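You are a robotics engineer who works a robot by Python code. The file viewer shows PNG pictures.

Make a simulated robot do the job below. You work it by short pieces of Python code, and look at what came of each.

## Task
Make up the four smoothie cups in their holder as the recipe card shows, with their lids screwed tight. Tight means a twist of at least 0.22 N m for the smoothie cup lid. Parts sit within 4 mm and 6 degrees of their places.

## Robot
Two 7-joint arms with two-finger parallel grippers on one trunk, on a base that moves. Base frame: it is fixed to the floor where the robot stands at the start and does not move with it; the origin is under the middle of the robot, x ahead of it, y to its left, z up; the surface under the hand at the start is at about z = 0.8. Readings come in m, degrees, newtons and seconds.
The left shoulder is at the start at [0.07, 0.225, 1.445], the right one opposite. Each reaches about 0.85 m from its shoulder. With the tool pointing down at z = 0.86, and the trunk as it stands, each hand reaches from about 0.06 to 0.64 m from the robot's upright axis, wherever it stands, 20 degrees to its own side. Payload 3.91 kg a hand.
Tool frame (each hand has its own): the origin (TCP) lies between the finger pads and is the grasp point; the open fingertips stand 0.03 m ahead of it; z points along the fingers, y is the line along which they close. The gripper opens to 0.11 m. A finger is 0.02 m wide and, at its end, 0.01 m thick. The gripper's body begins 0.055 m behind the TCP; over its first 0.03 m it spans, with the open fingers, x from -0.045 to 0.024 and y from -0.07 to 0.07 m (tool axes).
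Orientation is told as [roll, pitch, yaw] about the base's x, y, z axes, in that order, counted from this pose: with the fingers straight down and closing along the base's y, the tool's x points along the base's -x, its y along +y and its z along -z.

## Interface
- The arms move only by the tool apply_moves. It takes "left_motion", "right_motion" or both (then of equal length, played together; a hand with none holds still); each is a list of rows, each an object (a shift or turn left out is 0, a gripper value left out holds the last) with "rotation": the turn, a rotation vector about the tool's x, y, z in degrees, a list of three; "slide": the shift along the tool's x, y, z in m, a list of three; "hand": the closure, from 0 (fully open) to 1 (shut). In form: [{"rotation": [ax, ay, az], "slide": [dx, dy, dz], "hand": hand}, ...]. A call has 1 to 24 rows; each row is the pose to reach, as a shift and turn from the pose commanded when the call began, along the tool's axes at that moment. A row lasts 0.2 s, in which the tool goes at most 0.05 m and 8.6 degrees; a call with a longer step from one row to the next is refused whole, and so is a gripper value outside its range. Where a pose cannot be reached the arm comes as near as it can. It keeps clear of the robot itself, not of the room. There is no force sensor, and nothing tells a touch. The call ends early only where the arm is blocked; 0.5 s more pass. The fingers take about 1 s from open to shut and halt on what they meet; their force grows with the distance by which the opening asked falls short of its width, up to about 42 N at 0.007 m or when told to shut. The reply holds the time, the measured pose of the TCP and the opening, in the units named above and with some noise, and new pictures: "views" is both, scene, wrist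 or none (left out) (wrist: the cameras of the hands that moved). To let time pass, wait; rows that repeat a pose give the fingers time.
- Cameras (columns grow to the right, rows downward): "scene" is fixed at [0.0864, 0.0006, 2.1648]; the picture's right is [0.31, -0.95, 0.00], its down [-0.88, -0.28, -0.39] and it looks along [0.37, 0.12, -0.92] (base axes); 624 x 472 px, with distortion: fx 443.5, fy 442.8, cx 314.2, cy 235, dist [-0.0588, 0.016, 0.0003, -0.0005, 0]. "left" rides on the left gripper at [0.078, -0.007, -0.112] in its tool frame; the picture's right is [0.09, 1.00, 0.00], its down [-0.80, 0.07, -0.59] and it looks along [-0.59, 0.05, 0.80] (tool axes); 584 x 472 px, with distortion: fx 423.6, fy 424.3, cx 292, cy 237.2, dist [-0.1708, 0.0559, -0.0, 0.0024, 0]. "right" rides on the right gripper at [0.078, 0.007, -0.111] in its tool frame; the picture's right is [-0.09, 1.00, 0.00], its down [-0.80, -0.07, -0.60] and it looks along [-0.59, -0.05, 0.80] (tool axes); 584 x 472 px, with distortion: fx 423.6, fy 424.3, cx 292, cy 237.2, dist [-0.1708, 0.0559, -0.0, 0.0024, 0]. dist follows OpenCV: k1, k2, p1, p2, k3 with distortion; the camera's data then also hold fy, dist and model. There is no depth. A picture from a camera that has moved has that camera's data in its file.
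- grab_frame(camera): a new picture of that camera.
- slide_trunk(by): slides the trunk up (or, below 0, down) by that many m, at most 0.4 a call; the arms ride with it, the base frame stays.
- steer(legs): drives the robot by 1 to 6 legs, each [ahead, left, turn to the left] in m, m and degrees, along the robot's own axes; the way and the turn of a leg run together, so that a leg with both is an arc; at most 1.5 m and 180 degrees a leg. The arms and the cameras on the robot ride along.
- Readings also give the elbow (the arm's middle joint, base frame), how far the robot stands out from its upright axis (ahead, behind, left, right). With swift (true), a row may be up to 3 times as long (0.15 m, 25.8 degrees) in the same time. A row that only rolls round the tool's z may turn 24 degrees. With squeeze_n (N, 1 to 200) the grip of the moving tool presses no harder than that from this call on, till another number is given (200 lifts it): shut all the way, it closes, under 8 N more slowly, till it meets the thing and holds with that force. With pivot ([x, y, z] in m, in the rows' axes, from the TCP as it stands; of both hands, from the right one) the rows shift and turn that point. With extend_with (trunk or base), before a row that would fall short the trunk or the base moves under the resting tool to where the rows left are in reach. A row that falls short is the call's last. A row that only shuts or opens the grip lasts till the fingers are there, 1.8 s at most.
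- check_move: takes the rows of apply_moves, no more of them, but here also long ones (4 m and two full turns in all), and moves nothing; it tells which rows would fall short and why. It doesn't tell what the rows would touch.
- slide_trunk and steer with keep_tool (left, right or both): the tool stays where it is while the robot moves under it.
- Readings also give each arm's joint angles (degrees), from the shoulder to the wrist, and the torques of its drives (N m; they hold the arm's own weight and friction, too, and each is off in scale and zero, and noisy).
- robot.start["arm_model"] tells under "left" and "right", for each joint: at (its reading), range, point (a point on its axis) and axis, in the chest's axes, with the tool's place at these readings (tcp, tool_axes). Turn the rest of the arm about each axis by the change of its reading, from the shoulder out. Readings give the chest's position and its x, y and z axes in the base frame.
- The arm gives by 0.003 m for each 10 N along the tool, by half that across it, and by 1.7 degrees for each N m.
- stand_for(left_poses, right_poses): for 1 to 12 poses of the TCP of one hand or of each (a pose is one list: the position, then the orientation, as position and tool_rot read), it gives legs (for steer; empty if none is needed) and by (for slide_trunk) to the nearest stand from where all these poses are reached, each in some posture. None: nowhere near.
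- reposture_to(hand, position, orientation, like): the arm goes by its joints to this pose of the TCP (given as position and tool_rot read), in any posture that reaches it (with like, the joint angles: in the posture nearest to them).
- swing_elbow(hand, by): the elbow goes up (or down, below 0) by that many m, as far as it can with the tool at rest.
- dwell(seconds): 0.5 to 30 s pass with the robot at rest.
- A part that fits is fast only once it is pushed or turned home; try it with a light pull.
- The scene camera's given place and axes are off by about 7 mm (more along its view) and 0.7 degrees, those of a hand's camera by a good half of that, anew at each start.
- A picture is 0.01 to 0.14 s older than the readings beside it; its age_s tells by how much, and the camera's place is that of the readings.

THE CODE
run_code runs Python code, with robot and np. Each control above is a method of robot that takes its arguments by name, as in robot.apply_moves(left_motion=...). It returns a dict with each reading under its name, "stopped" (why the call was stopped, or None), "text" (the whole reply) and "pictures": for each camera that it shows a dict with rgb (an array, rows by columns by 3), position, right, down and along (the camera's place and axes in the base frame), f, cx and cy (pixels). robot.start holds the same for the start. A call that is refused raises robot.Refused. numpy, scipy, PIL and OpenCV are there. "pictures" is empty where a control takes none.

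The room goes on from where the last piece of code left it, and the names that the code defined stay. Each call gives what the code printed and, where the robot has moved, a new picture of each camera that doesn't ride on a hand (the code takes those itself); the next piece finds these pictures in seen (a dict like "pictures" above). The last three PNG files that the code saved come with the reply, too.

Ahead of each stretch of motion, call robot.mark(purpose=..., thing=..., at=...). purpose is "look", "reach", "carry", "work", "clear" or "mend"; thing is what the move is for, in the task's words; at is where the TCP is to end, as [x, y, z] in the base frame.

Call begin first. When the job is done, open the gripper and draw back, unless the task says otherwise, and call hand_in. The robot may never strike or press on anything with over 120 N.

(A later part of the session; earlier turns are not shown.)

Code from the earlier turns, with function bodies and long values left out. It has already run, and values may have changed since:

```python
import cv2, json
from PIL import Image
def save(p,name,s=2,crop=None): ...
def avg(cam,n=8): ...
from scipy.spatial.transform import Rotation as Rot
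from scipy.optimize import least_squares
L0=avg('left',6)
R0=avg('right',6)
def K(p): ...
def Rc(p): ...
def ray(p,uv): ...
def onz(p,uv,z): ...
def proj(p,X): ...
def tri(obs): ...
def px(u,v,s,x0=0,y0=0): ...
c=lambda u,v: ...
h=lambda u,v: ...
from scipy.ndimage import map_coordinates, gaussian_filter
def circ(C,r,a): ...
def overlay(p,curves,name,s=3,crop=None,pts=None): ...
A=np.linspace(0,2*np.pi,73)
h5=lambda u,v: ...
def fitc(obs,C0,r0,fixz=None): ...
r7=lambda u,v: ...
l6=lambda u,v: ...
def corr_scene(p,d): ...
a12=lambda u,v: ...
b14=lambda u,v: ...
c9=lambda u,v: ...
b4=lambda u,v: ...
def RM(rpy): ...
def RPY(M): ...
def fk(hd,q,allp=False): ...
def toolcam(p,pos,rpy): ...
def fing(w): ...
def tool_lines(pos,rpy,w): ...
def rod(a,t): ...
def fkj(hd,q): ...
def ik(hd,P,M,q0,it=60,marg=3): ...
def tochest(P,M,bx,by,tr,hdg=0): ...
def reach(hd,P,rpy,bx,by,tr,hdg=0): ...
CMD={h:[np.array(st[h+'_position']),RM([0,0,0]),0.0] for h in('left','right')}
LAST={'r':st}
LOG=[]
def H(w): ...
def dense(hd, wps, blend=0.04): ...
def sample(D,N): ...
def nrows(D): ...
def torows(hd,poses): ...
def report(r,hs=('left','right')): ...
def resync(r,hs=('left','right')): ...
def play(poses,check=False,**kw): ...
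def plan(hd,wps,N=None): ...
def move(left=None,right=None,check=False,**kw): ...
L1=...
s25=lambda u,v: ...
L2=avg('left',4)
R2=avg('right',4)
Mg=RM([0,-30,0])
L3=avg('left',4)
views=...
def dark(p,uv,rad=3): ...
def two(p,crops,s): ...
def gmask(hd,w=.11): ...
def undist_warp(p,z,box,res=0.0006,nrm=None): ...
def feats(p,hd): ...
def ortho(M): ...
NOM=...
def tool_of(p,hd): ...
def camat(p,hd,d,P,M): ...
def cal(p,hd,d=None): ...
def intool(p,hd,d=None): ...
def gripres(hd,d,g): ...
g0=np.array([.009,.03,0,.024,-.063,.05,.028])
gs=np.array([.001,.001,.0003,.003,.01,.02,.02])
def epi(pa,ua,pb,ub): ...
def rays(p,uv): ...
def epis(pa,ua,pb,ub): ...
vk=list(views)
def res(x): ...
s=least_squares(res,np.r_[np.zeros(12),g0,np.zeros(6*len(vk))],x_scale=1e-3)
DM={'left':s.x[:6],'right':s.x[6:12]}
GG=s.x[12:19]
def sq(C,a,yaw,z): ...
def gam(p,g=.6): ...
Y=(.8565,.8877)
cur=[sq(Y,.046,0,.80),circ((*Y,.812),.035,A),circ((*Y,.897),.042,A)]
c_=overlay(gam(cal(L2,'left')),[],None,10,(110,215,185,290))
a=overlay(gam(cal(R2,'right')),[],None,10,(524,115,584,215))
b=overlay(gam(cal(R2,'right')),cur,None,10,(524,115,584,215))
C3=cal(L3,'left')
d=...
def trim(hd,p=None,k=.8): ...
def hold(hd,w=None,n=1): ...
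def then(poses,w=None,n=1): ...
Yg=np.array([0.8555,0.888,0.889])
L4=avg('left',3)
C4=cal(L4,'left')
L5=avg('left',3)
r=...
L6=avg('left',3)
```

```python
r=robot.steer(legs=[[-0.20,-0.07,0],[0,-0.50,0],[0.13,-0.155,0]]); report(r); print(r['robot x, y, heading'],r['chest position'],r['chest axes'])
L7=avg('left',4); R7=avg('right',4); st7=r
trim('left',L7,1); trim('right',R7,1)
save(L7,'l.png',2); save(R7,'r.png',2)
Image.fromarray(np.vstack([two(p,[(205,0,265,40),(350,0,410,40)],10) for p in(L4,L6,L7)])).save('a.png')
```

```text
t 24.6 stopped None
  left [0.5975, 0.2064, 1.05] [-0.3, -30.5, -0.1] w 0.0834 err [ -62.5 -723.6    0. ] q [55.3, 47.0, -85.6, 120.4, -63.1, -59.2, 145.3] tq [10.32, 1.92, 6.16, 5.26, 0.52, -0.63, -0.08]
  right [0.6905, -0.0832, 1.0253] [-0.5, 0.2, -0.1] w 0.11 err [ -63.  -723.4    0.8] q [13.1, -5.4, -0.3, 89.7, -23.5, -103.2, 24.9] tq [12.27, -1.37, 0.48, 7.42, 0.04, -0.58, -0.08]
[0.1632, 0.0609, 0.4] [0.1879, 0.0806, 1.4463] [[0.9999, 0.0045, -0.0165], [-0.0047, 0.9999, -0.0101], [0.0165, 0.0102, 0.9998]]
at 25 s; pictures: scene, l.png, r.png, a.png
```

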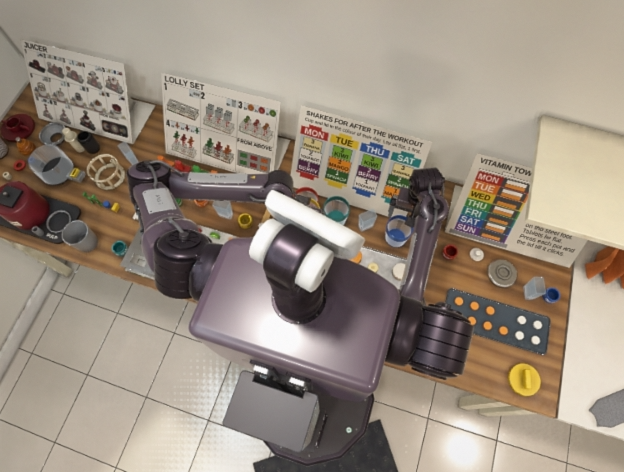

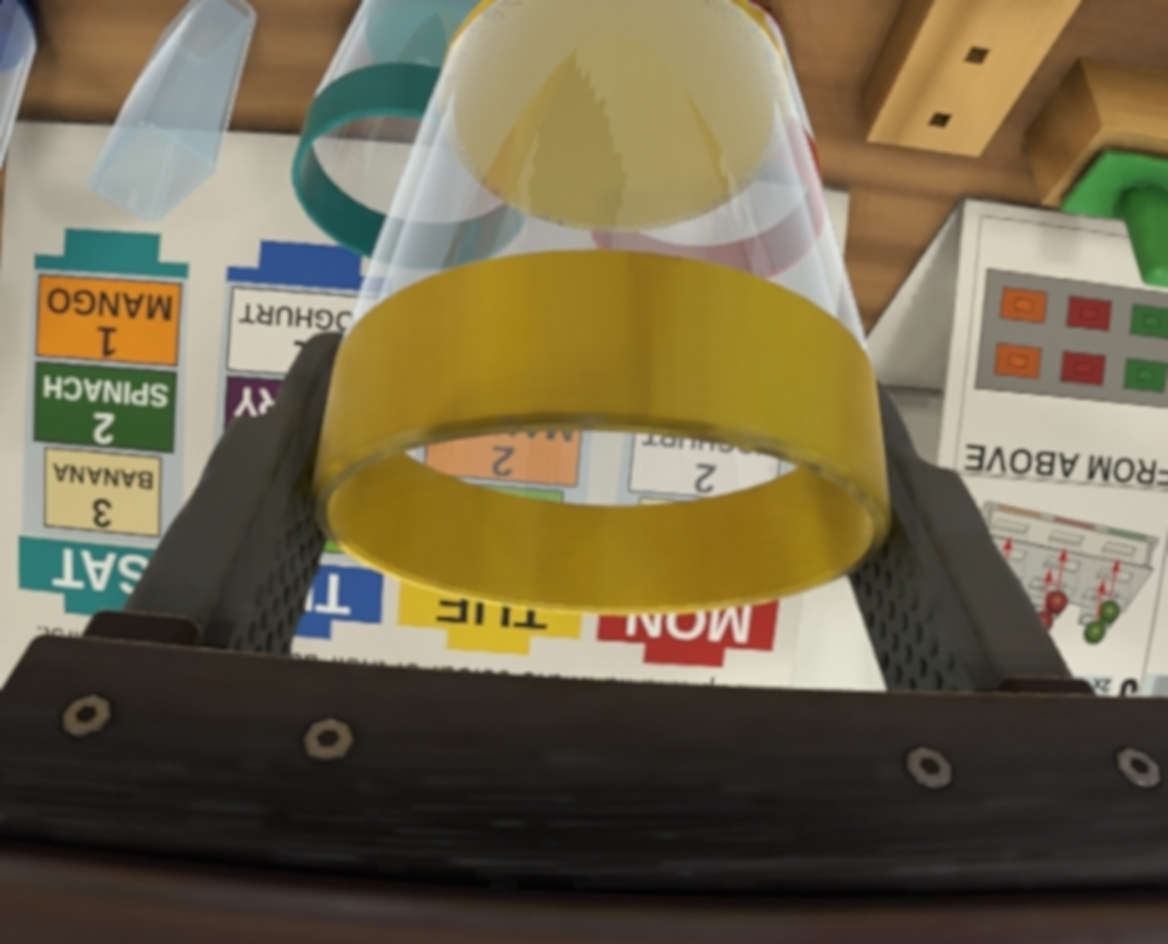

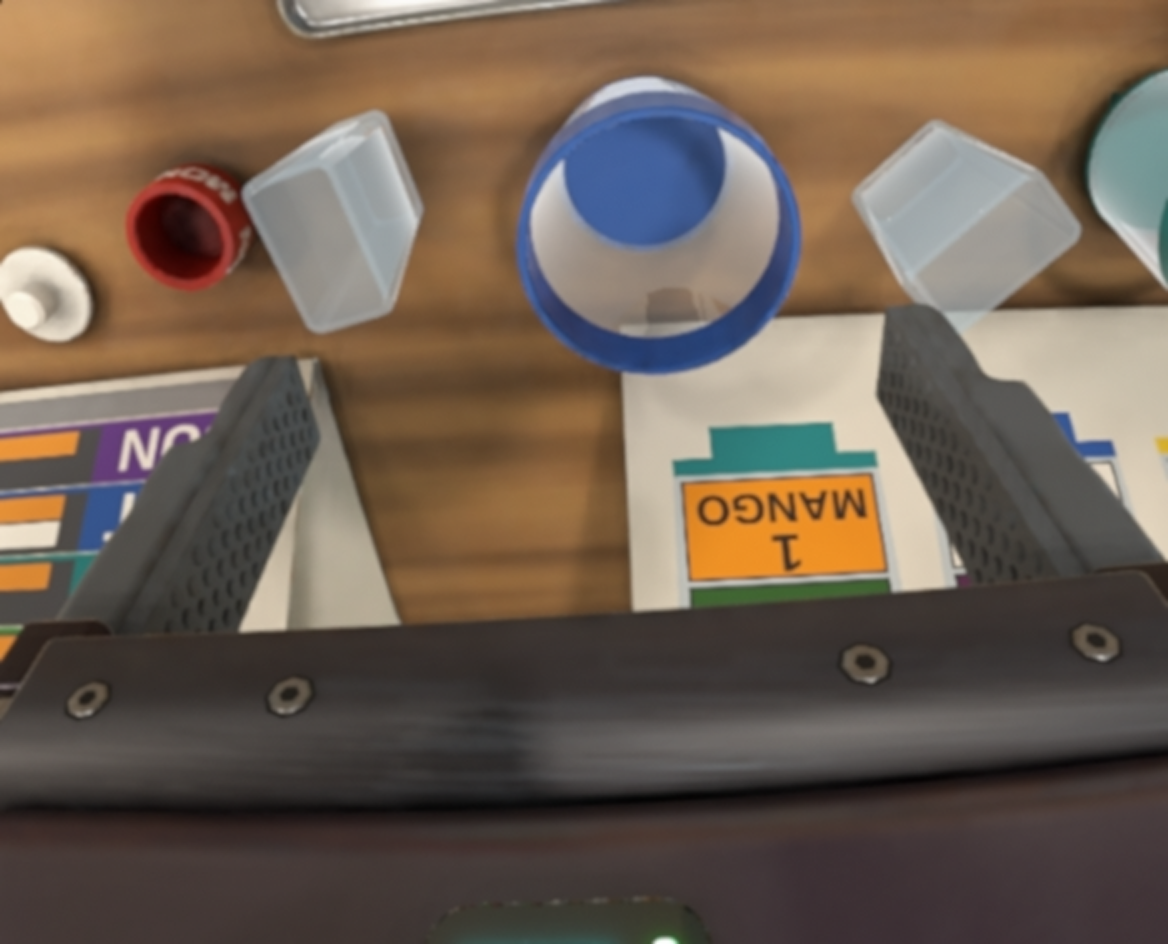

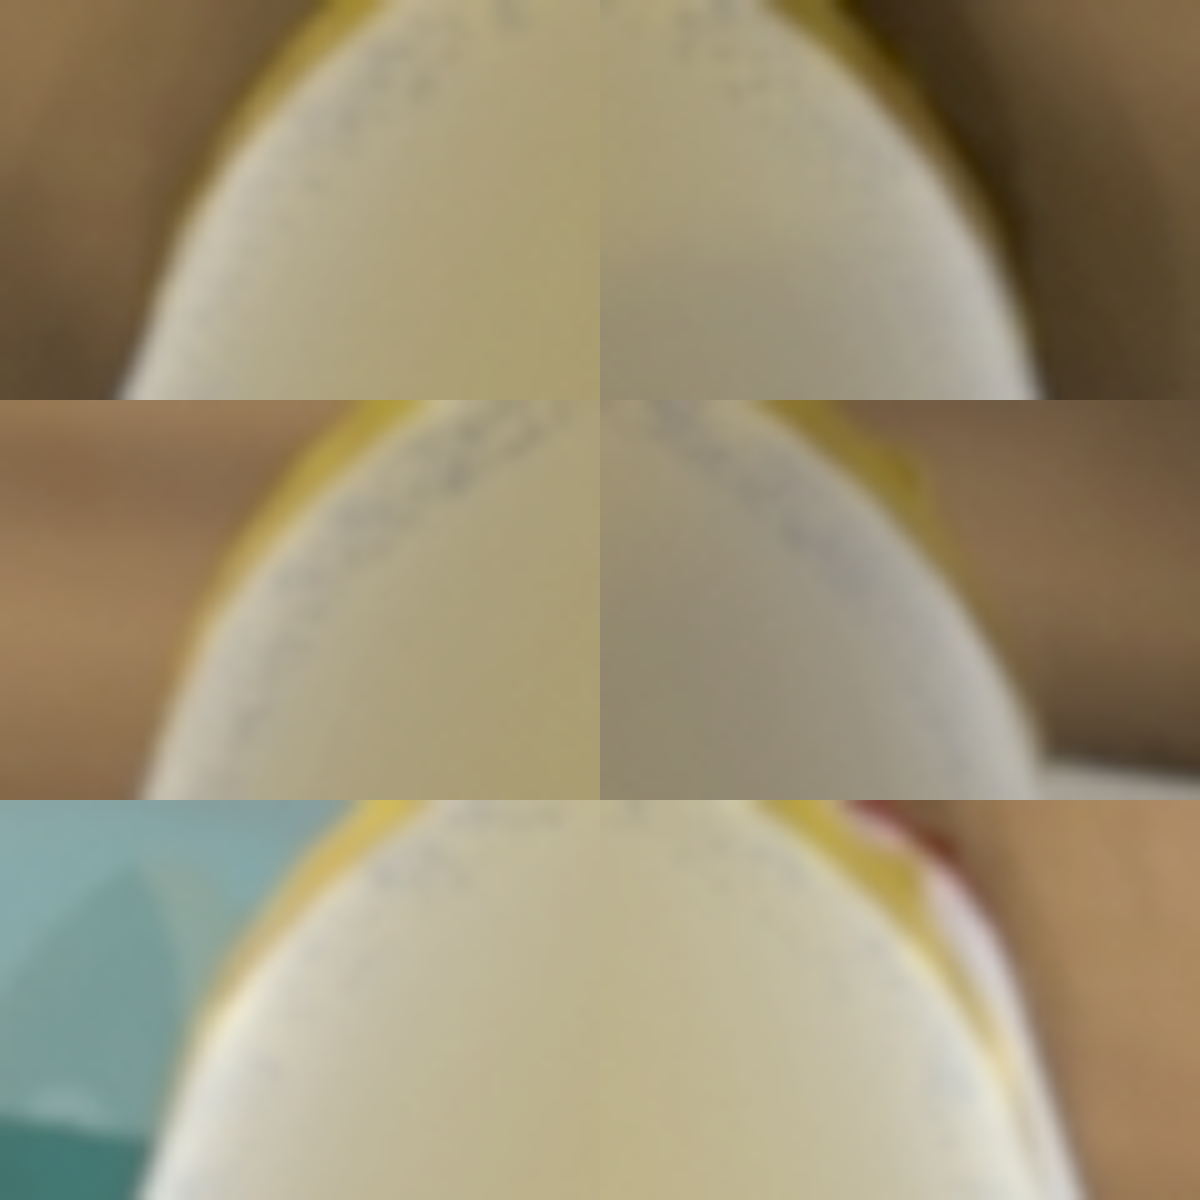

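```python
PAR={};PRI={};VW={};TRK=[]
def addp(n,v,s): PAR[n]=np.array(v,float).ravel().copy(); PRI[n]=(PAR[n].copy(),np.broadcast_to(np.array(s,float),PAR[n].shape).copy())
def rv(v):
    t=np.linalg.norm(v); return np.eye(3) if t<1e-12 else rod(v/t,t)
for hd in('left','right'): addp('m_'+hd,np.zeros(6),[.004]*3+[np.radians(.4)]*3); PAR['m_'+hd]=DM[hd].copy()
addp('g',g0,[.001,.0012,.0003,.003,.01,.02,.02]); PAR['g']=GG.copy()
def fmask(hd,w):
    T=intool(L0,hd,PAR['m_'+hd]); m=np.full((472,584),255,np.uint8)
    for sg in(1,-1):
        for z0,z1,th in((.0,.031,.011),(-.05,.004,.015)):
            pts=np.array([[x,sg*(w/2+y),z] for x in(-.011,.011) for y in(-.0005,th) for z in(z0,z1)])
            cv2.fillConvexPoly(m,cv2.convexHull(proj(T,pts).astype(np.int32)),0)
    poly={'left':[(0,295),(60,298),(65,315),(300,333),(584,335),(584,472),(0,472)],'right':[(0,305),(300,300),(584,275),(584,472),(0,472)]}[hd]
    cv2.fillPoly(m,[np.array(poly,np.int32)],0); m[:3]=0;m[:,:3]=0;m[:,-3:]=0
    return cv2.erode(m,np.ones((5,5),np.uint8))
def addview(n,hd,p,r,w=None):
    P,M=tool_of(p,hd); P=(P+np.array(r[hd+'_position']))/2; M=ortho(M+RM(r[hd+'_tool_rot']))
    w=r[hd+'_grip_width'] if w is None else w
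    VW[n]=dict(hd=hd,p=p,P=P,M=M,img=gaussian_filter((p['rgb']/255.),(.6,.6,0)),mask=fmask(hd,w)); addp('v_'+n,np.zeros(6),[.0006]*3+[np.radians(.09)]*3)
def vtool(n):
    v=VW[n]; e=PAR['v_'+n]; return v['P']+e[:3],rv(e[3:])@v['M']
def vcam(n,tool=False):
    v=VW[n]; hd=v['hd']; t,Rm=NOM[hd]; d=PAR['m_'+hd]; P,M=(np.zeros(3),np.eye(3)) if tool else vtool(n)
    q=dict(v['p']); q['position']=P+M@(t+d[:3]); q['right'],q['down'],q['along']=(M@rv(d[3:])@Rm).T; return q
# a curve: fn(t)->points, deps, parameter samples
def addtrack(view,name,fn,deps,ts,tool=False,sig=.5,vis=None,thr=.025):
    TRK[:]=[k for k in TRK if not(k['view']==view and k['name']==name)]
    TRK.append(dict(view=view,name=name,fn=fn,deps=list(deps)+['m_'+VW[view]['hd']]+([] if tool else['v_'+view]),ts=np.array(ts,float),tool=tool,sig=sig,vis=vis,thr=thr,t=None))
def detect(k,win):
    c=vcam(k['view'],k['tool']); v=VW[k['view']]; ts=k['ts']; X=k['fn'](ts)
    ok=((X-c['position'])@c['along'])>0.6*np.linalg.norm(X-c['position'],axis=1)
    if k['vis'] is not None: ok&=k['vis'](X,np.array(c['position']))
    uv=proj(c,X); tg=proj(c,k['fn'](ts+1e-3))-uv; n=np.c_[-tg[:,1],tg[:,0]]/np.maximum(np.linalg.norm(tg,axis=1),1e-12)[:,None]
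    ok&=(uv[:,0]>3)&(uv[:,0]<580)&(uv[:,1]>3)&(uv[:,1]<468); ii=np.clip(np.round(uv).astype(int),0,[583,471])
    if not k.get('nomask'): ok&=v['mask'][ii[:,1],ii[:,0]]>0
    ts,uv,n=ts[ok],uv[ok],n[ok]
    if len(ts)==0: k['t']=ts; return
    s=np.arange(-win-.75,win+.76,.25); Q=uv[:,None]+n[:,None]*s[None,:,None]
    I=np.stack([map_coordinates(v['img'][...,ch],[Q[...,1],Q[...,0]],order=1,mode='nearest') for ch in range(3)],-1)
    G=np.linalg.norm(I[:,6:]-I[:,:-6],axis=2)/1.5; s=s[3:-3]; j=np.argmax(G*np.exp(-.5*(s/(1.2*win))**2),1); i=np.arange(len(j))
    for _ in range(4):
        j=np.clip(j,1,len(s)-2); j=j+(G[i,j+1]>G[i,j])*1-((G[i,j-1]>G[i,j])&(G[i,j+1]<=G[i,j]))*1
    good=(j>0)&(j<len(s)-1); j=np.clip(j,1,len(s)-2); good&=G[i,j]>k['thr']
    a,b,c_=G[i,j-1],G[i,j],G[i,j+1]; off=s[j]+.25*np.clip(.5*(a-c_)/np.minimum(a-2*b+c_,-1e-9),-1,1)
    k['t']=ts[good]; k['uv']=(uv+n*off[:,None])[good]; k['n']=n[good]
def tres(k): return ((proj(vcam(k['view'],k['tool']),k['fn'](k['t']))-k['uv'])*k['n']).sum(1)/k['sig']
EXTRA=[dict(name='grip'+hd,deps=['m_'+hd,'g'],f=(lambda hd=hd:gripres(hd,PAR['m_'+hd],PAR['g']))) for hd in('left','right')]
def solve(free=None,views=None,wins=(6,4,2.5),it=3,names=None):
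    T=[k for k in TRK if (views is None or k['view'] in views) and (names is None or any(k['name'].startswith(q) for q in names))]
    E=[e for e in EXTRA if views is None or e.get('view') in views]
    if free is None: free=sorted({d for k in T+E for d in k['deps']})
    ix={};N=0
    for f in free: ix[f]=slice(N,N+len(PAR[f])); N+=len(PAR[f])
    for win in wins:
        if win:
            for k in T: detect(k,win)
        for _ in range(it):
            Hs=np.zeros((N,N)); b=np.zeros(N)
            for f in free: w=1/PRI[f][1]**2; Hs[ix[f],ix[f]]+=np.diag(w); b[ix[f]]+=w*(PAR[f]-PRI[f][0])
            for k in T+E:
                if 'f' not in k and (k['t'] is None or len(k['t'])==0): continue
                F_=k['f'] if 'f' in k else (lambda:tres(k)); ds=[d for d in k['deps'] if d in ix]
                if not ds: continue
                r0=F_(); cols=[];idx=[]
                for d in ds:
                    for j in range(len(PAR[d])):
                        PAR[d][j]+=1e-6; cols.append((F_()-r0)/1e-6); PAR[d][j]-=1e-6; idx.append(ix[d].start+j)
                J=np.array(cols).T; w=1/(1+(r0/max(1.5,(win or 0)*.7))**2)
                if 'f' not in k: w=w*min(1,8/len(r0))
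                Hs[np.ix_(idx,idx)]+=J.T@(J*w[:,None]); b[idx]+=J.T@(w*r0)
            dx=-np.linalg.solve(Hs,b)
            for f in free: PAR[f]+=dx[ix[f]]
    sd=np.sqrt(np.diag(np.linalg.inv(Hs))); return {f:sd[ix[f]] for f in free}
def show(view,name=None,s=2,crop=None,g=.8):
    v=VW[view]; im=overlay(gam(v['p'],g),[],None,s,crop); o=np.array(crop[:2] if crop else(0,0))
    for k in TRK:
        if k['view']!=view or k['t'] is None or not len(k['t']): continue
        for q,m in zip(k['uv'],proj(vcam(view,k['tool']),k['fn'](k['t']))):
            cv2.circle(im,tuple(np.round((q-o+.5)*s-.5).astype(int).tolist()),2,(255,0,0),-1); cv2.circle(im,tuple(np.round((m-o+.5)*s-.5).astype(int).tolist()),1,(0,255,255),-1)
    if name: Image.fromarray(im).save(name)
    return im
def stats(views):
    for vw in views: print(vw,(PAR['v_'+vw][:3]*1000).round(1),np.degrees(PAR['v_'+vw][3:]).round(2),' '.join('%s:%d/%.2f'%(k['name'],len(k['t']),np.median(np.abs(tres(k)))*k['sig']) for k in TRK if k['view']==vw and k['t'] is not None and len(k['t'])))
addp('tz',[.80],.005)
# cup: H, R, Ri, collar height, base radius, base bottom z, floor z, floor radius, foot side
addp('cup',[.10,.0425,.040,.018,.035,.011,.015,.032,.045],[.005,.0004,.002,.004,.003,.004,.004,.003,.003])
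MG={}
def cupT(n):
    q=PAR[n]
    if len(q)==3: return np.array([q[0],q[1],PAR['tz'][0]]),rv(np.array([0,0,q[2]]))
    Rm=MG[n]@rv(np.array([q[3],q[4],0]))@rv(np.array([0,0,q[5]])); return q[:3]-Rm[:,2]*PAR['cup'][0],Rm   # q[:3]: rim centre
def cuppts(n,r,z,t):
    o,Rm=cupT(n); return o+np.c_[r*np.cos(t),r*np.sin(t),np.full(len(t),z)]@Rm.T
def cupvis(n,kind):
    def f(X,C):
        o,Rm=cupT(n); x=(X-o)@Rm; c=(C-o)@Rm; Hh,R_,Ri,hc=PAR['cup'][:4]; d=c-x; d/=np.linalg.norm(d,axis=1)[:,None]
        rad=x[:,:2]/np.linalg.norm(x[:,:2],axis=1)[:,None]; fac=(rad*d[:,:2]).sum(1)/np.linalg.norm(d[:,:2],axis=1)
        def rat(z): return np.linalg.norm((x+d*((z-x[:,2])/d[:,2])[:,None])[:,:2],axis=1)
        thru=(rat(Hh)<Ri-.002); out=(rat(Hh-hc)>R_+.002)
        return {'rim':fac<-.05,'low':fac>.2,'inlow':(fac<-.2)&thru,'in':(fac>.2)&(rat(Hh-hc)<Ri-.003),'base':(fac>.3)&out,'floor':(fac<-.1)&((thru&(rat(Hh-hc)<Ri-.002))|out)}[kind]
    return f
def addcup(view,n,kinds=('rim','low','inlow','in','base','floor')):
    tool=n.startswith('h_'); ts=np.linspace(0,2*np.pi,90,endpoint=False); cu=lambda:PAR['cup']
    D={'rim':lambda t:cuppts(n,cu()[1],cu()[0],t),'low':lambda t:cuppts(n,cu()[1],cu()[0]-cu()[3],t),'inlow':lambda t:cuppts(n,cu()[2],cu()[0]-cu()[3],t),
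       'in':lambda t:cuppts(n,cu()[2],cu()[0],t),'base':lambda t:cuppts(n,cu()[4],cu()[5],t),'floor':lambda t:cuppts(n,cu()[7],cu()[6],t)}
    for k in kinds: addtrack(view,n+'.'+k,D[k],[n,'cup','tz'],ts,tool,sig=.5 if k not in('base','floor') else .8,vis=cupvis(n,k),thr=.015)
for n,(hd,p,r) in views.items(): addview(n,hd,p,r)
addview('L4','left',L4,LOG[4]); addview('L7','left',L7,st7); addview('R7','right',R7,st7)
print(LOG[4]['time_s'])
addp('c_yel',[.855,.888,-.1],[.02,.02,.3]); addp('c_blue',[.705,-.066,-.03],[.02,.02,.3]); addp('c_teal',[.716,.142,-.03],[.02,.02,.3]); addp('c_red',[.718,.249,.1],[.02,.02,.3])
for vw in('L3','L4'): addcup(vw,'c_yel',('rim','low','inlow','in','floor'))
addcup('R7','c_blue',('rim','low','inlow','floor')); addcup('R0','c_blue',('low','in','floor'))
for vs,f in((['L3','L4'],['c_yel','cup']),(['R7','R0'],['c_blue'])):
    solve(f,vs,wins=(14,9,5,3)); stats(vs)
print(PAR['cup'],PAR['c_yel'],PAR['c_blue'])
Image.fromarray(np.vstack([np.hstack([show('L3',None,2,(120,0,480,320)),show('L4',None,2,(120,0,480,320))]),np.hstack([show('R7',None,2,(200,0,560,320)),show('R0',None,2,(200,0,560,320))])])).save('a.png')
```

```text
14.0
L3 [0. 0. 0.] [0. 0. 0.] c_yel.rim:41/0.31 c_yel.low:22/1.09 c_yel.inlow:40/0.34 c_yel.in:27/0.46 c_yel.floor:12/1.26
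L4 [0. 0. 0.] [0. 0. 0.] c_yel.rim:38/0.38 c_yel.low:6/2.35 c_yel.inlow:32/0.46 c_yel.in:3/0.12 c_yel.floor:23/1.25
R7 [0. 0. 0.] [0. 0. 0.] c_blue.rim:57/0.38 c_blue.low:20/1.77 c_blue.inlow:46/1.11 c_blue.floor:3/0.52
R0 [0. 0. 0.] [0. 0. 0.] c_blue.low:33/0.37 c_blue.in:19/0.90 c_blue.floor:11/1.49
[0.0993 0.0423 0.0389 0.0212 0.035  0.011  0.0086 0.0393 0.045 ] [ 0.8532  0.8879 -0.1534] [ 0.7041 -0.0659 -0.0925]
at 25 s; pictures: a.png
```

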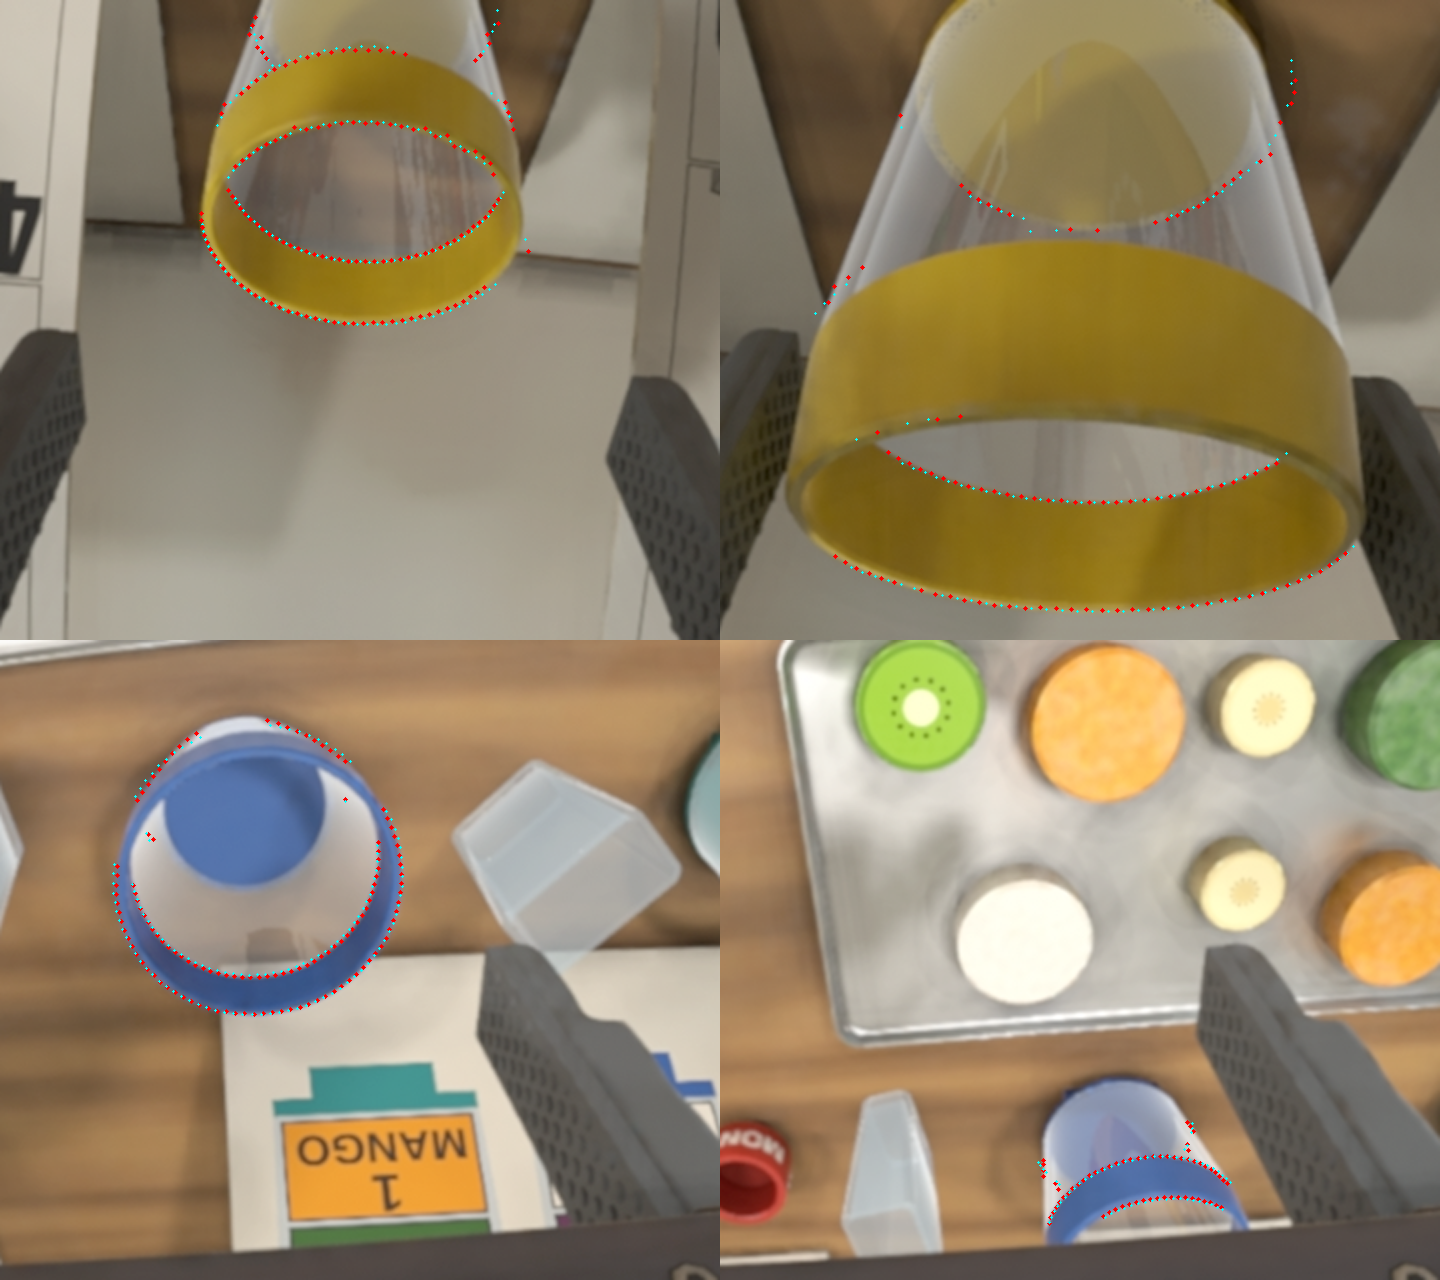

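```python
def cupT(n,yaw=False):
    q=PAR[n]
    if len(q)==3: return np.array([q[0],q[1],PAR['tz'][0]]),rv(np.array([0,0,q[2]*yaw]))
    Rm=MG[n]@rv(np.array([q[3],q[4],0]))@rv(np.array([0,0,q[5]*yaw])); return q[:3]-Rm[:,2]*PAR['cup'][0],Rm
PAR['cup'][:]=[.0995,.0425,.040,.0195,.035,.011,.014,.032,.045]
for vs,f in((['L3','L4'],['c_yel','v_L3','v_L4']),(['R7','R0'],['c_blue','v_R7','v_R0'])):
    solve(f,vs,wins=(7,4,3))
solve(['c_yel','v_L3','v_L4','c_blue','v_R7','v_R0','cup'],['L3','L4','R7','R0'],wins=(4,3)); stats(['L3','L4','R7','R0']); print(PAR['cup'])
# pucks
KIND={'kiwiL':'kiwi','kiwiR':'kiwi','banN':'ban','banF':'ban'}
addp('pz',[.804],.004); addp('big',[.0255,.025],[.002,.005]); addp('kiwi',[.021,.022],[.003,.005]); addp('ban',[.016,.022],[.003,.005])
init={'kiwiL':(L0,'left',h5(720,605)),'berryF':(L0,'left',h(436,466)),'berryN':(L0,'left',h(319,287)),'spinL':(L0,'left',h5(623,407)),'yogL':(L0,'left',h5(375,540)),'spinM':(L0,'left',h5(101,362)),
 'mangoF':(R0,'right',h(1081,283)),'mangoN':(R0,'right',h(787,83)),'kiwiR':(R0,'right',h5(751,84)),'banN':(R0,'right',h5(1185,86)),'banF':(R0,'right',h5(1155,314)),'yogR':(R0,'right',h5(880,374))}
for n,(p,hd,uv) in init.items(): addp('p_'+n,onz(cal(p,hd),uv,.828)[:2],.01); KIND.setdefault(n,'big')
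def facing(Cf,lo,hi):
    def f(X,C):
        rad=X[:,:2]-Cf(); d=C[:2]-X[:,:2]; a=(rad*d).sum(1)/np.linalg.norm(rad,axis=1)/np.linalg.norm(C-X,axis=1); return (a>lo)&(a<hi)
    return f
def addpuck(view,n):
    k=KIND[n]; ts=np.linspace(0,2*np.pi,48,endpoint=False); P=lambda:PAR['p_'+n]
    addtrack(view,'p_'+n+'.top',lambda t:circ((*P(),PAR['pz'][0]+PAR[k][1]),PAR[k][0],t),['p_'+n,'pz',k],ts,vis=facing(P,-2,0))
    addtrack(view,'p_'+n+'.bot',lambda t:circ((*P(),PAR['pz'][0]),PAR[k][0],t),['p_'+n,'pz',k],ts,vis=facing(P,.1,2),sig=.9)
for n in('kiwiL','berryF','berryN','spinL','yogL','spinM','mangoF'): addpuck('L0',n)
for n in('mangoF','mangoN','kiwiR','banN','banF','yogR','spinM'): addpuck('R0',n)
# holder: centre x,y,yaw,top z | pitch, pocket side, half length, half width
addp('hold',[.389,.080,0,.82],[.01,.01,.02,.01]); addp('hdim',[.107,.048,.214,.053],[.002,.002,.005,.004])
def hpt(x,y,z=0):
    q=PAR['hold']; x=np.atleast_1d(x)*1.;y=np.atleast_1d(y)*1.; x,y=np.broadcast_arrays(x,y); c_,s_=np.cos(q[2]),np.sin(q[2]); return np.c_[q[0]+c_*x-s_*y,q[1]+s_*x+c_*y,np.full(len(x),q[3]+z)]
def pocket(i): return hpt(0,(2.5-i)*PAR['hdim'][0])[0]
def addholder(view,pockets=(1,2,3,4),edges=('far','near','left','right'),vis=None):
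    d=lambda:PAR['hdim']; ts=np.linspace(-.8,.8,9); dep=['hold','hdim']
    for i in pockets:
        for sg in(1,-1):
            addtrack(view,'H%d.x%d'%(i,sg),lambda t,i=i,sg=sg:hpt(sg*d()[1]/2,(2.5-i)*d()[0]+t*d()[1]/2),dep,ts,thr=.012,vis=vis)
            addtrack(view,'H%d.y%d'%(i,sg),lambda t,i=i,sg=sg:hpt(t*d()[1]/2,(2.5-i)*d()[0]+sg*d()[1]/2),dep,ts,thr=.012,vis=vis)
    def outer(nv,base):
        def f(X,C):
            ok=((C[:2]-X[:,:2])@np.array(nv))<0.0
            return ok if base is None else ok&base(X,C)
        return f
    E={'far':(lambda t:hpt(d()[3],t*d()[2]),60,(1,0)),'near':(lambda t:hpt(-d()[3],t*d()[2]),60,(-1,0)),'left':(lambda t:hpt(t*d()[3],d()[2]),16,(0,1)),'right':(lambda t:hpt(t*d()[3],-d()[2]),16,(0,-1))}
    for e in edges: addtrack(view,'H.'+e,E[e][0],dep,np.linspace(-.95,.95,E[e][1]),vis=outer(E[e][2],vis))
addholder('L0',(1,2,3),('far','left'))
solve(['p_'+n for n in init]+['kiwi','ban','big','hold'],['L0','R0'],wins=(8,5,3),names=['p_','H'])
addcup('L0','c_red',('low','floor')); addcup('L0','c_teal',('low','floor'))
solve(['c_red','c_teal'],['L0'],wins=(7,4,3),names=['c_'])
sd=solve(wins=(3,2.5))
for n in PAR:
    if not n.startswith('v_') and n in sd: print(n,PAR[n],(sd[n]*1000).round(1))
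stats(VW)
show('L0','l.png',2.5,(0,0,584,350)); show('R0','r.png',2.5,(0,0,584,350));
Image.fromarray(np.hstack([show('L4',None,2,(120,0,480,320)),show('R7',None,2,(200,0,560,320))])).save('a.png')
```

```text
L3 [0.1 0.6 0.1] [ 0.06 -0.08  0.01] c_yel.rim:51/0.32 c_yel.low:32/0.09 c_yel.inlow:40/0.38 c_yel.in:27/0.71 c_yel.floor:15/0.30
L4 [-0.1 -0.6 -0.3] [-0.04  0.07  0.  ] c_yel.rim:47/1.13 c_yel.low:29/0.42 c_yel.inlow:35/0.19 c_yel.in:7/4.94 c_yel.floor:43/0.78
R7 [-0.1 -0.2  0.1] [-0.01 -0.01 -0.  ] c_blue.rim:56/0.18 c_blue.low:25/0.48 c_blue.inlow:46/0.12 c_blue.floor:52/0.29
R0 [0.1 0.2 0.2] [ 0.02 -0.01  0.01] c_blue.low:33/0.16 c_blue.in:20/0.12 c_blue.floor:18/0.18
[0.0976 0.0421 0.0392 0.021  0.035  0.011  0.0121 0.0311 0.045 ]
m_left [ 0.0028 -0.0027  0.0076 -0.0035 -0.0019 -0.0027] [0.5 0.3 1.1 1.2 1.8 1.6]
m_right [ 0.001  -0.0006  0.0011  0.0005  0.0013  0.0023] [0.5 0.2 1.2 1.1 2.2 1.5]
g [ 0.0094  0.029   0.0002  0.0238 -0.0645  0.0449  0.0247] [0.1 1.1 0.3 1.  1.3 0.8 0.5]
tz [0.7985] [2.8]
cup [0.0998 0.042  0.0392 0.0214 0.035  0.011  0.0141 0.0311 0.045 ] [2.7 0.2 0.2 0.2 3.  4.  2.7 0.2 3. ]
c_yel [ 0.8551  0.8882 -0.1   ] [  1.    0.5 300. ]
c_blue [ 0.7054 -0.0658 -0.03  ] [  0.8   0.6 300. ]
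c_teal [ 0.7194  0.1464 -0.03  ] [  2.    1.2 300. ]
c_red [0.7122 0.249  0.1   ] [  1.6   1.  300. ]
pz [0.8046] [1.5]
big [0.0269 0.0213] [0.1 0.5]
kiwi [0.0234 0.0177] [0.3 1.2]
ban [0.0168 0.0195] [0.2 1.1]
p_kiwiL [0.5979 0.2719] [1.1 0.9]
p_berryF [0.5955 0.2035] [1.  0.7]
p_berryN [0.5044 0.1544] [0.8 0.6]
p_spinL [0.5173 0.2317] [0.8 0.7]
p_yogL [0.5773 0.1382] [0.9 0.7]
p_spinM [0.5113 0.0448] [0.8 0.6]
p_mangoF [0.595  0.0485] [0.9 0.6]
p_mangoN [ 0.5094 -0.0779] [0.8 0.5]
p_kiwiR [ 0.4973 -0.1439] [0.8 0.6]
p_banN [ 0.5063 -0.0201] [0.8 0.6]
p_banF [ 0.5758 -0.0219] [0.9 0.6]
p_yogR [ 0.5913 -0.1094] [0.9 0.5]
hold [ 0.3854  0.0807 -0.0003  0.8147] [0.9 2.2 2.1 4.2]
hdim [0.106  0.0487 0.2141 0.0535] [1.3 0.6 2.6 0.7]
L0 [-0.2 -0.1  0. ] [-0.01  0.02 -0.01] p_kiwiL.top:24/0.68 p_kiwiL.bot:20/0.33 p_berryF.top:25/0.17 p_berryF.bot:20/0.42 p_berryN.top:19/0.22 p_berryN.bot:11/0.31 p_spinL.top:27/0.28 p_spinL.bot:10/0.44 p_yogL.top:12/0.16 p_yogL.bot:8/0.62 p_spinM.top:25/0.44 p_spinM.bot:18/0.60 p_mangoF.top:10/0.15 p_mangoF.bot:7/0.40 H1.x1:9/0.08 H1.y1:4/0.10 H1.y-1:3/0.06 H2.x1:9/0.03 H2.y1:3/0.01 H2.y-1:2/0.09 H3.x1:3/0.06 H3.y1:2/0.09 H.far:38/0.11 H.left:8/0.07 c_red.floor:23/0.22 c_teal.floor:13/0.65
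R0 [0.2 0.2 0.2] [ 0.04  0.01 -0.01] c_blue.low:33/0.10 c_blue.in:19/0.10 c_blue.floor:18/0.19 p_mangoF.top:25/0.14 p_mangoF.bot:15/0.68 p_mangoN.top:29/0.09 p_mangoN.bot:5/0.63 p_kiwiR.top:31/0.40 p_banN.top:26/0.10 p_banN.bot:11/0.42 p_banF.top:17/0.07 p_banF.bot:15/0.47 p_yogR.top:27/0.15 p_yogR.bot:15/0.38 p_spinM.top:10/0.16 p_spinM.bot:7/0.41
L1 [0. 0. 0.] [0. 0. 0.] 
R1 [0. 0. 0.] [0. 0. 0.] 
L2 [0. 0. 0.] [0. 0. 0.] 
R2 [0. 0. 0.] [0. 0. 0.] 
L3 [-0.2  0.6  0. ] [ 0.05 -0.03  0.01] c_yel.rim:51/0.32 c_yel.low:32/0.11 c_yel.inlow:39/0.17 c_yel.in:27/0.23 c_yel.floor:16/0.32
L4 [ 0.2 -0.6 -0.4] [-0.05  0.    0.  ] c_yel.rim:46/0.47 c_yel.low:29/0.16 c_yel.inlow:33/0.14 c_yel.floor:41/0.31
L7 [0. 0. 0.] [0. 0. 0.] 
R7 [-0.1 -0.1  0.1] [-0.01 -0.   -0.  ] c_blue.rim:56/0.16 c_blue.low:26/0.35 c_blue.inlow:46/0.16 c_blue.floor:51/0.23
at 25 s; pictures: l.png, r.png, a.png
```

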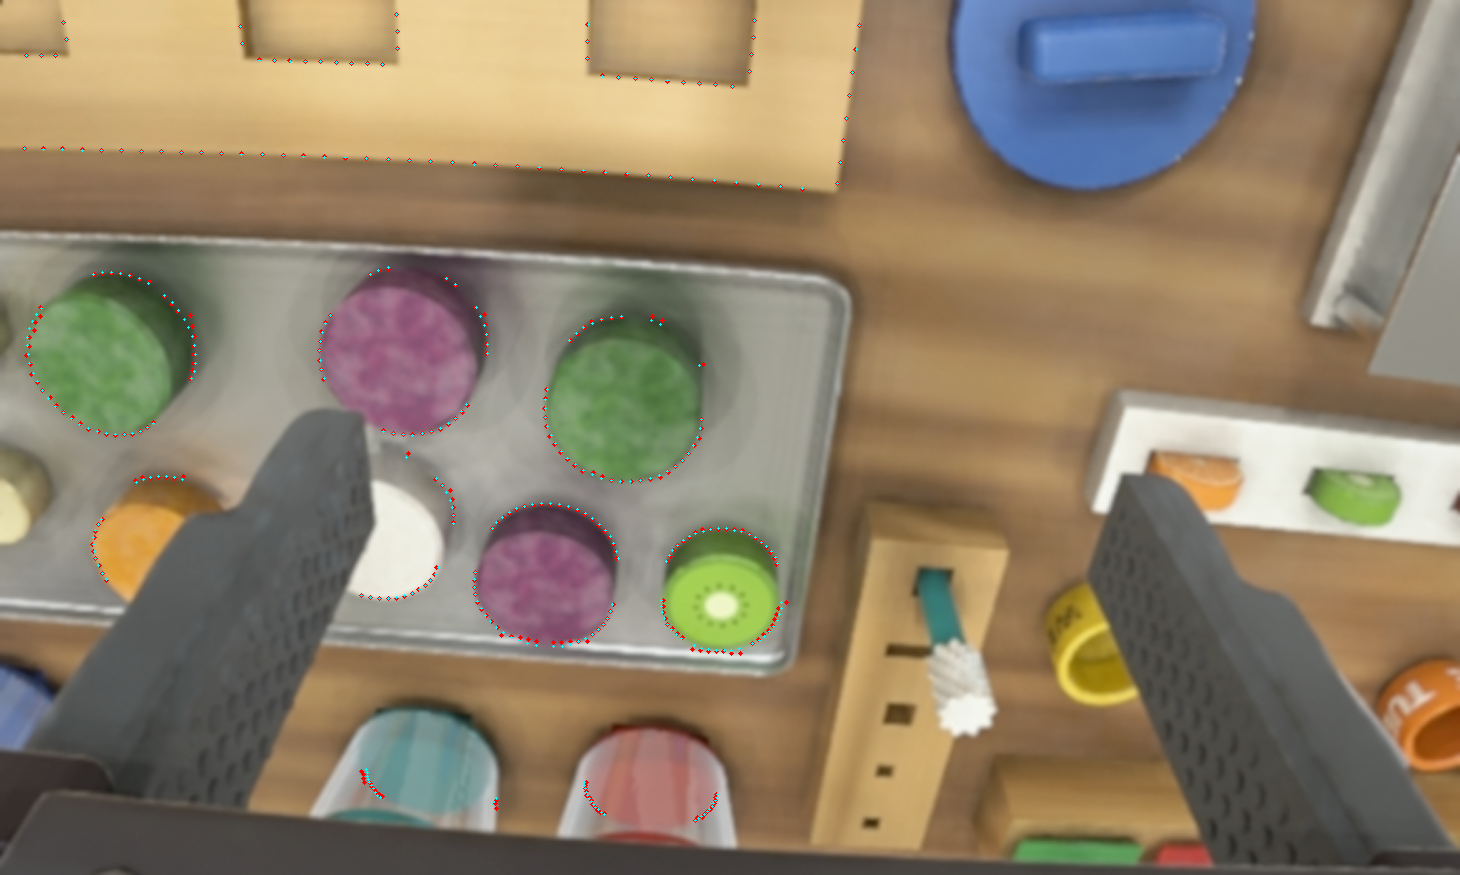

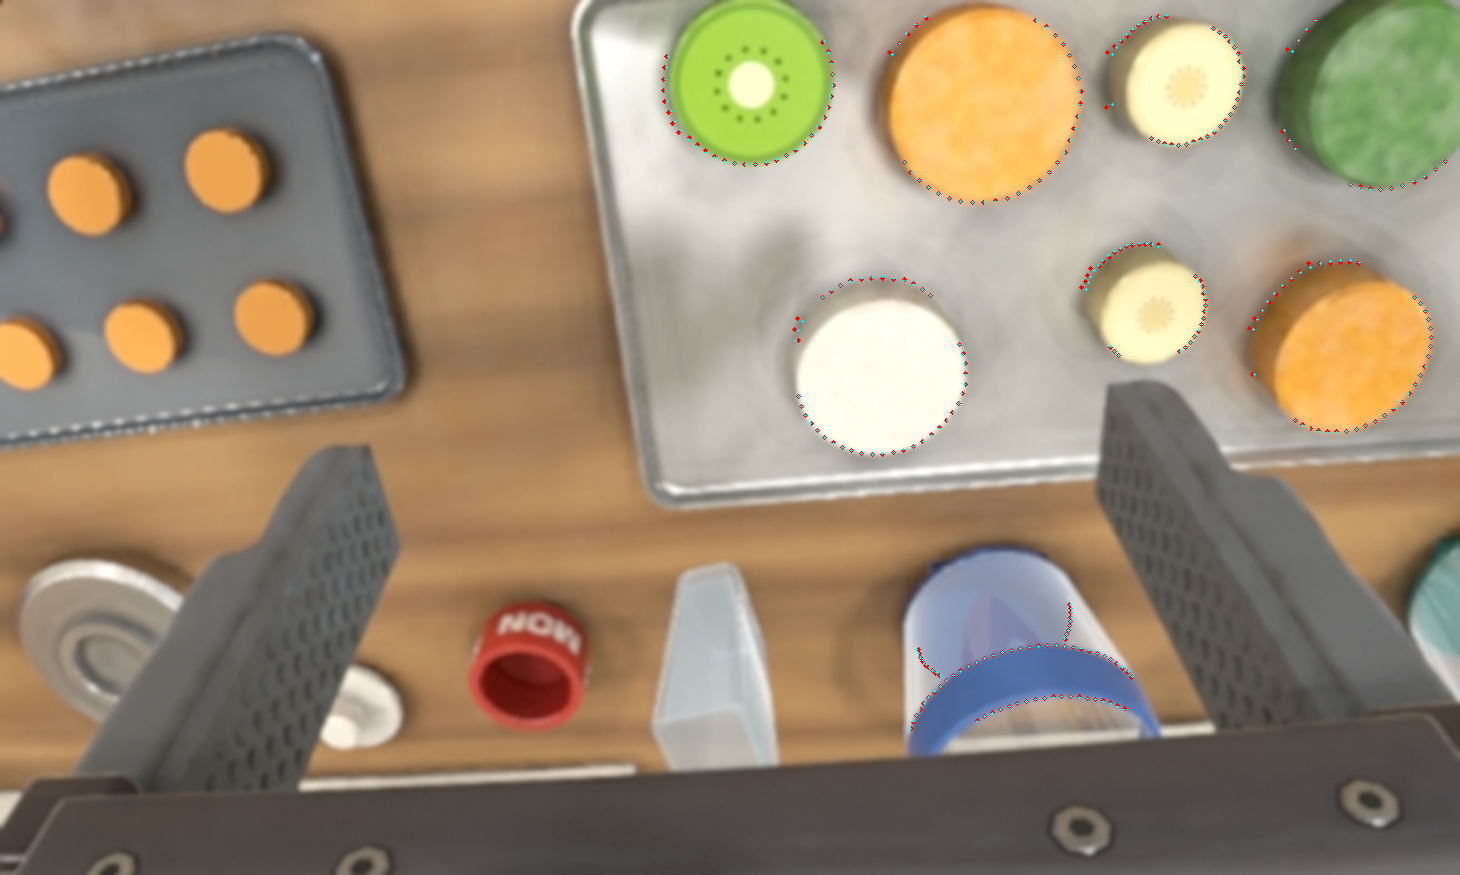

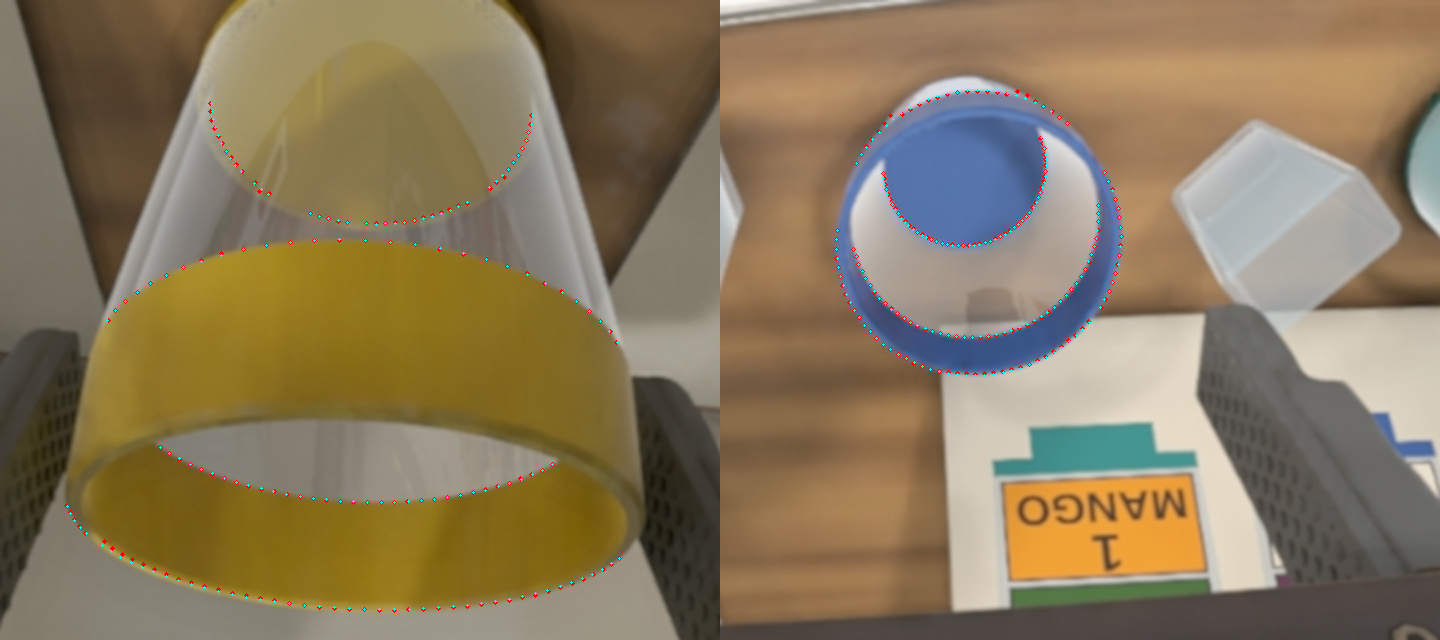

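```python
def corner(n,k):
    o,Rm=cupT(n,True); a=PAR['cup'][8]/2; return o+Rm@np.array([-a,k*a,0])
def addcorner(view,n,k,uv,sig=.5):
    tool=n.startswith('h_'); nm='corner%s%s%d'%(view,n,k); EXTRA[:]=[e for e in EXTRA if e['name']!=nm]
    EXTRA.append(dict(name=nm,view=view,deps=[n,'cup','tz','m_'+VW[view]['hd']]+([] if tool else['v_'+view]),f=lambda:(proj(vcam(view,tool),corner(n,k))[0]-uv)/sig))
def addheld(n,view,Mtool,rim,yaw=0):
    MG[n]=Mtool.T.copy(); addp(n,[*rim,0,0,yaw],[.01,.01,.01,.1,.1,.3]); addcup(view,n)
PAR['cup'][5]=.013; PAR['cup'][4]=.034; PAR['c_teal'][:2]=[.7125,.143]
addheld('h_yel','L7',Mg,Mg.T@np.array([-.003,0,.009]),-.12)
solve(['h_yel'],['L7'],wins=(8,5,3),names=['h_yel.rim','h_yel.low','h_yel.in'])
addcup('L0','c_red',('low','floor','base')); addcup('L0','c_teal',('low','floor','base')); addcup('R0','c_blue',('low','in','floor','base')); addcup('L4','c_yel'); addcup('R2','c_yel',('base',));addcup('L2','c_yel',('base',))
addcup('L7','c_teal',('rim','low','inlow','in'))
for k in TRK:
    if k['view']=='L7' and k['name'].startswith('c_teal'):
        k['vis']=(lambda f:(lambda X,C:f(X,C)&(proj(vcam('L7'),X)[:,0]<215-proj(vcam('L7'),X)[:,1]*.3)))(k['vis'])
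    if k['view']=='L0' and k['name'].endswith('.low'): k['nomask']=True; k['vis']=(lambda f:(lambda X,C:f(X,C)&(proj(vcam('L0'),X)[:,1]<316+proj(vcam('L0'),X)[:,0]*.073)))(k['vis'])
addcorner('L0','c_red',-1,l6(927,240)); addcorner('L0','c_red',1,l6(1162,273)); addcorner('L0','c_teal',-1,l6(360,202)); addcorner('L0','c_teal',1,l6(592,215))
addcorner('R0','c_blue',-1,r7(224,250)); addcorner('R0','c_blue',1,r7(552,217)); addcorner('R2','c_yel',-1,px(358,203,10,524,115),.7); addcorner('L1','c_yel',-1,px(232,217,10,140,300),.8)
addcorner('L7','h_yel',1,px(322,52,10,350,0))
solve(['c_red','c_teal'],['L0','L7'],wins=(5,3),names=['c_'])
sd=solve(wins=(3,2.5))
def pr(sd,pre=None):
    for n in PAR:
        if n in sd and not n.startswith('v_') and (pre is None or n.startswith(pre)): print(n,PAR[n],(sd[n]*1000).round(1))
pr(sd,('m_','c','h','tz'))
for e in EXTRA[2:]: print(e['name'],e['f']().round(1))
stats(['L7','R2','L2','L4'])
show('L7','l.png',3,(100,0,500,330)); show('L0','a.png',6,(100,260,320,350)); show('R0','r.png',6,(340,200,480,310));
```

```text
m_left [ 0.003  -0.0027  0.008  -0.0037 -0.004  -0.0027] [0.4 0.3 0.9 1.  1.5 1.3]
m_right [ 0.0013 -0.0006  0.0015  0.0001 -0.0009  0.002 ] [0.4 0.2 0.9 1.1 2.  1.4]
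tz [0.7998] [1.1]
cup [0.0983 0.042  0.0394 0.0218 0.0333 0.0097 0.0128 0.031  0.0457] [0.5 0.1 0.2 0.1 0.3 0.6 0.5 0.2 0.3]
c_yel [ 0.8553  0.888  -0.1615] [ 0.8  0.4 23.2]
c_blue [ 0.7059 -0.0656  0.0162] [ 0.8  0.5 13.7]
c_teal [0.7116 0.1436 0.0332] [ 0.9  0.7 17.2]
c_red [ 0.7127  0.2497 -0.1052] [ 1.   0.7 17.3]
hold [0.3856 0.0812 0.0001 0.8142] [0.8 2.2 1.9 4.2]
hdim [0.106  0.0487 0.214  0.0535] [1.3 0.6 2.6 0.7]
h_yel [-0.0024  0.0002 -0.009  -0.0031  0.008  -0.1305] [ 0.5  0.2  0.9  1.4  1.5 12.7]
cornerL0c_red-1 [-0.4 -0.6]
cornerL0c_red1 [ 0.2 -0.1]
cornerL0c_teal-1 [-0.4  0.4]
cornerL0c_teal1 [0.3 0.2]
cornerR0c_blue-1 [-0.2 -0.1]
cornerR0c_blue1 [-0.5  1.1]
cornerR2c_yel-1 [-0.6 -0.6]
cornerL1c_yel-1 [ 0.2 -0.4]
cornerL7h_yel1 [-0.2  0.1]
L7 [ 0.  -0.4  0.6] [-0.03  0.   -0.02] h_yel.rim:35/1.22 h_yel.low:27/0.19 h_yel.inlow:30/0.23 h_yel.in:14/0.13 h_yel.base:7/0.55 h_yel.floor:25/0.17 c_teal.rim:18/0.51 c_teal.low:14/0.13 c_teal.inlow:13/0.42 c_teal.in:10/0.28
R2 [0.1 0.5 0.4] [ 0.07 -0.02  0.01] c_yel.base:20/0.43
L2 [-0.1 -0.3  0. ] [-0.03  0.01 -0.03] c_yel.base:9/0.31
L4 [ 0.4 -0.7 -0.7] [ 0.   -0.12  0.  ] c_yel.rim:47/0.42 c_yel.low:29/0.28 c_yel.inlow:31/0.24 c_yel.in:17/0.26 c_yel.base:7/0.25 c_yel.floor:40/0.39
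at 25 s; pictures: l.png, a.png, r.png
```

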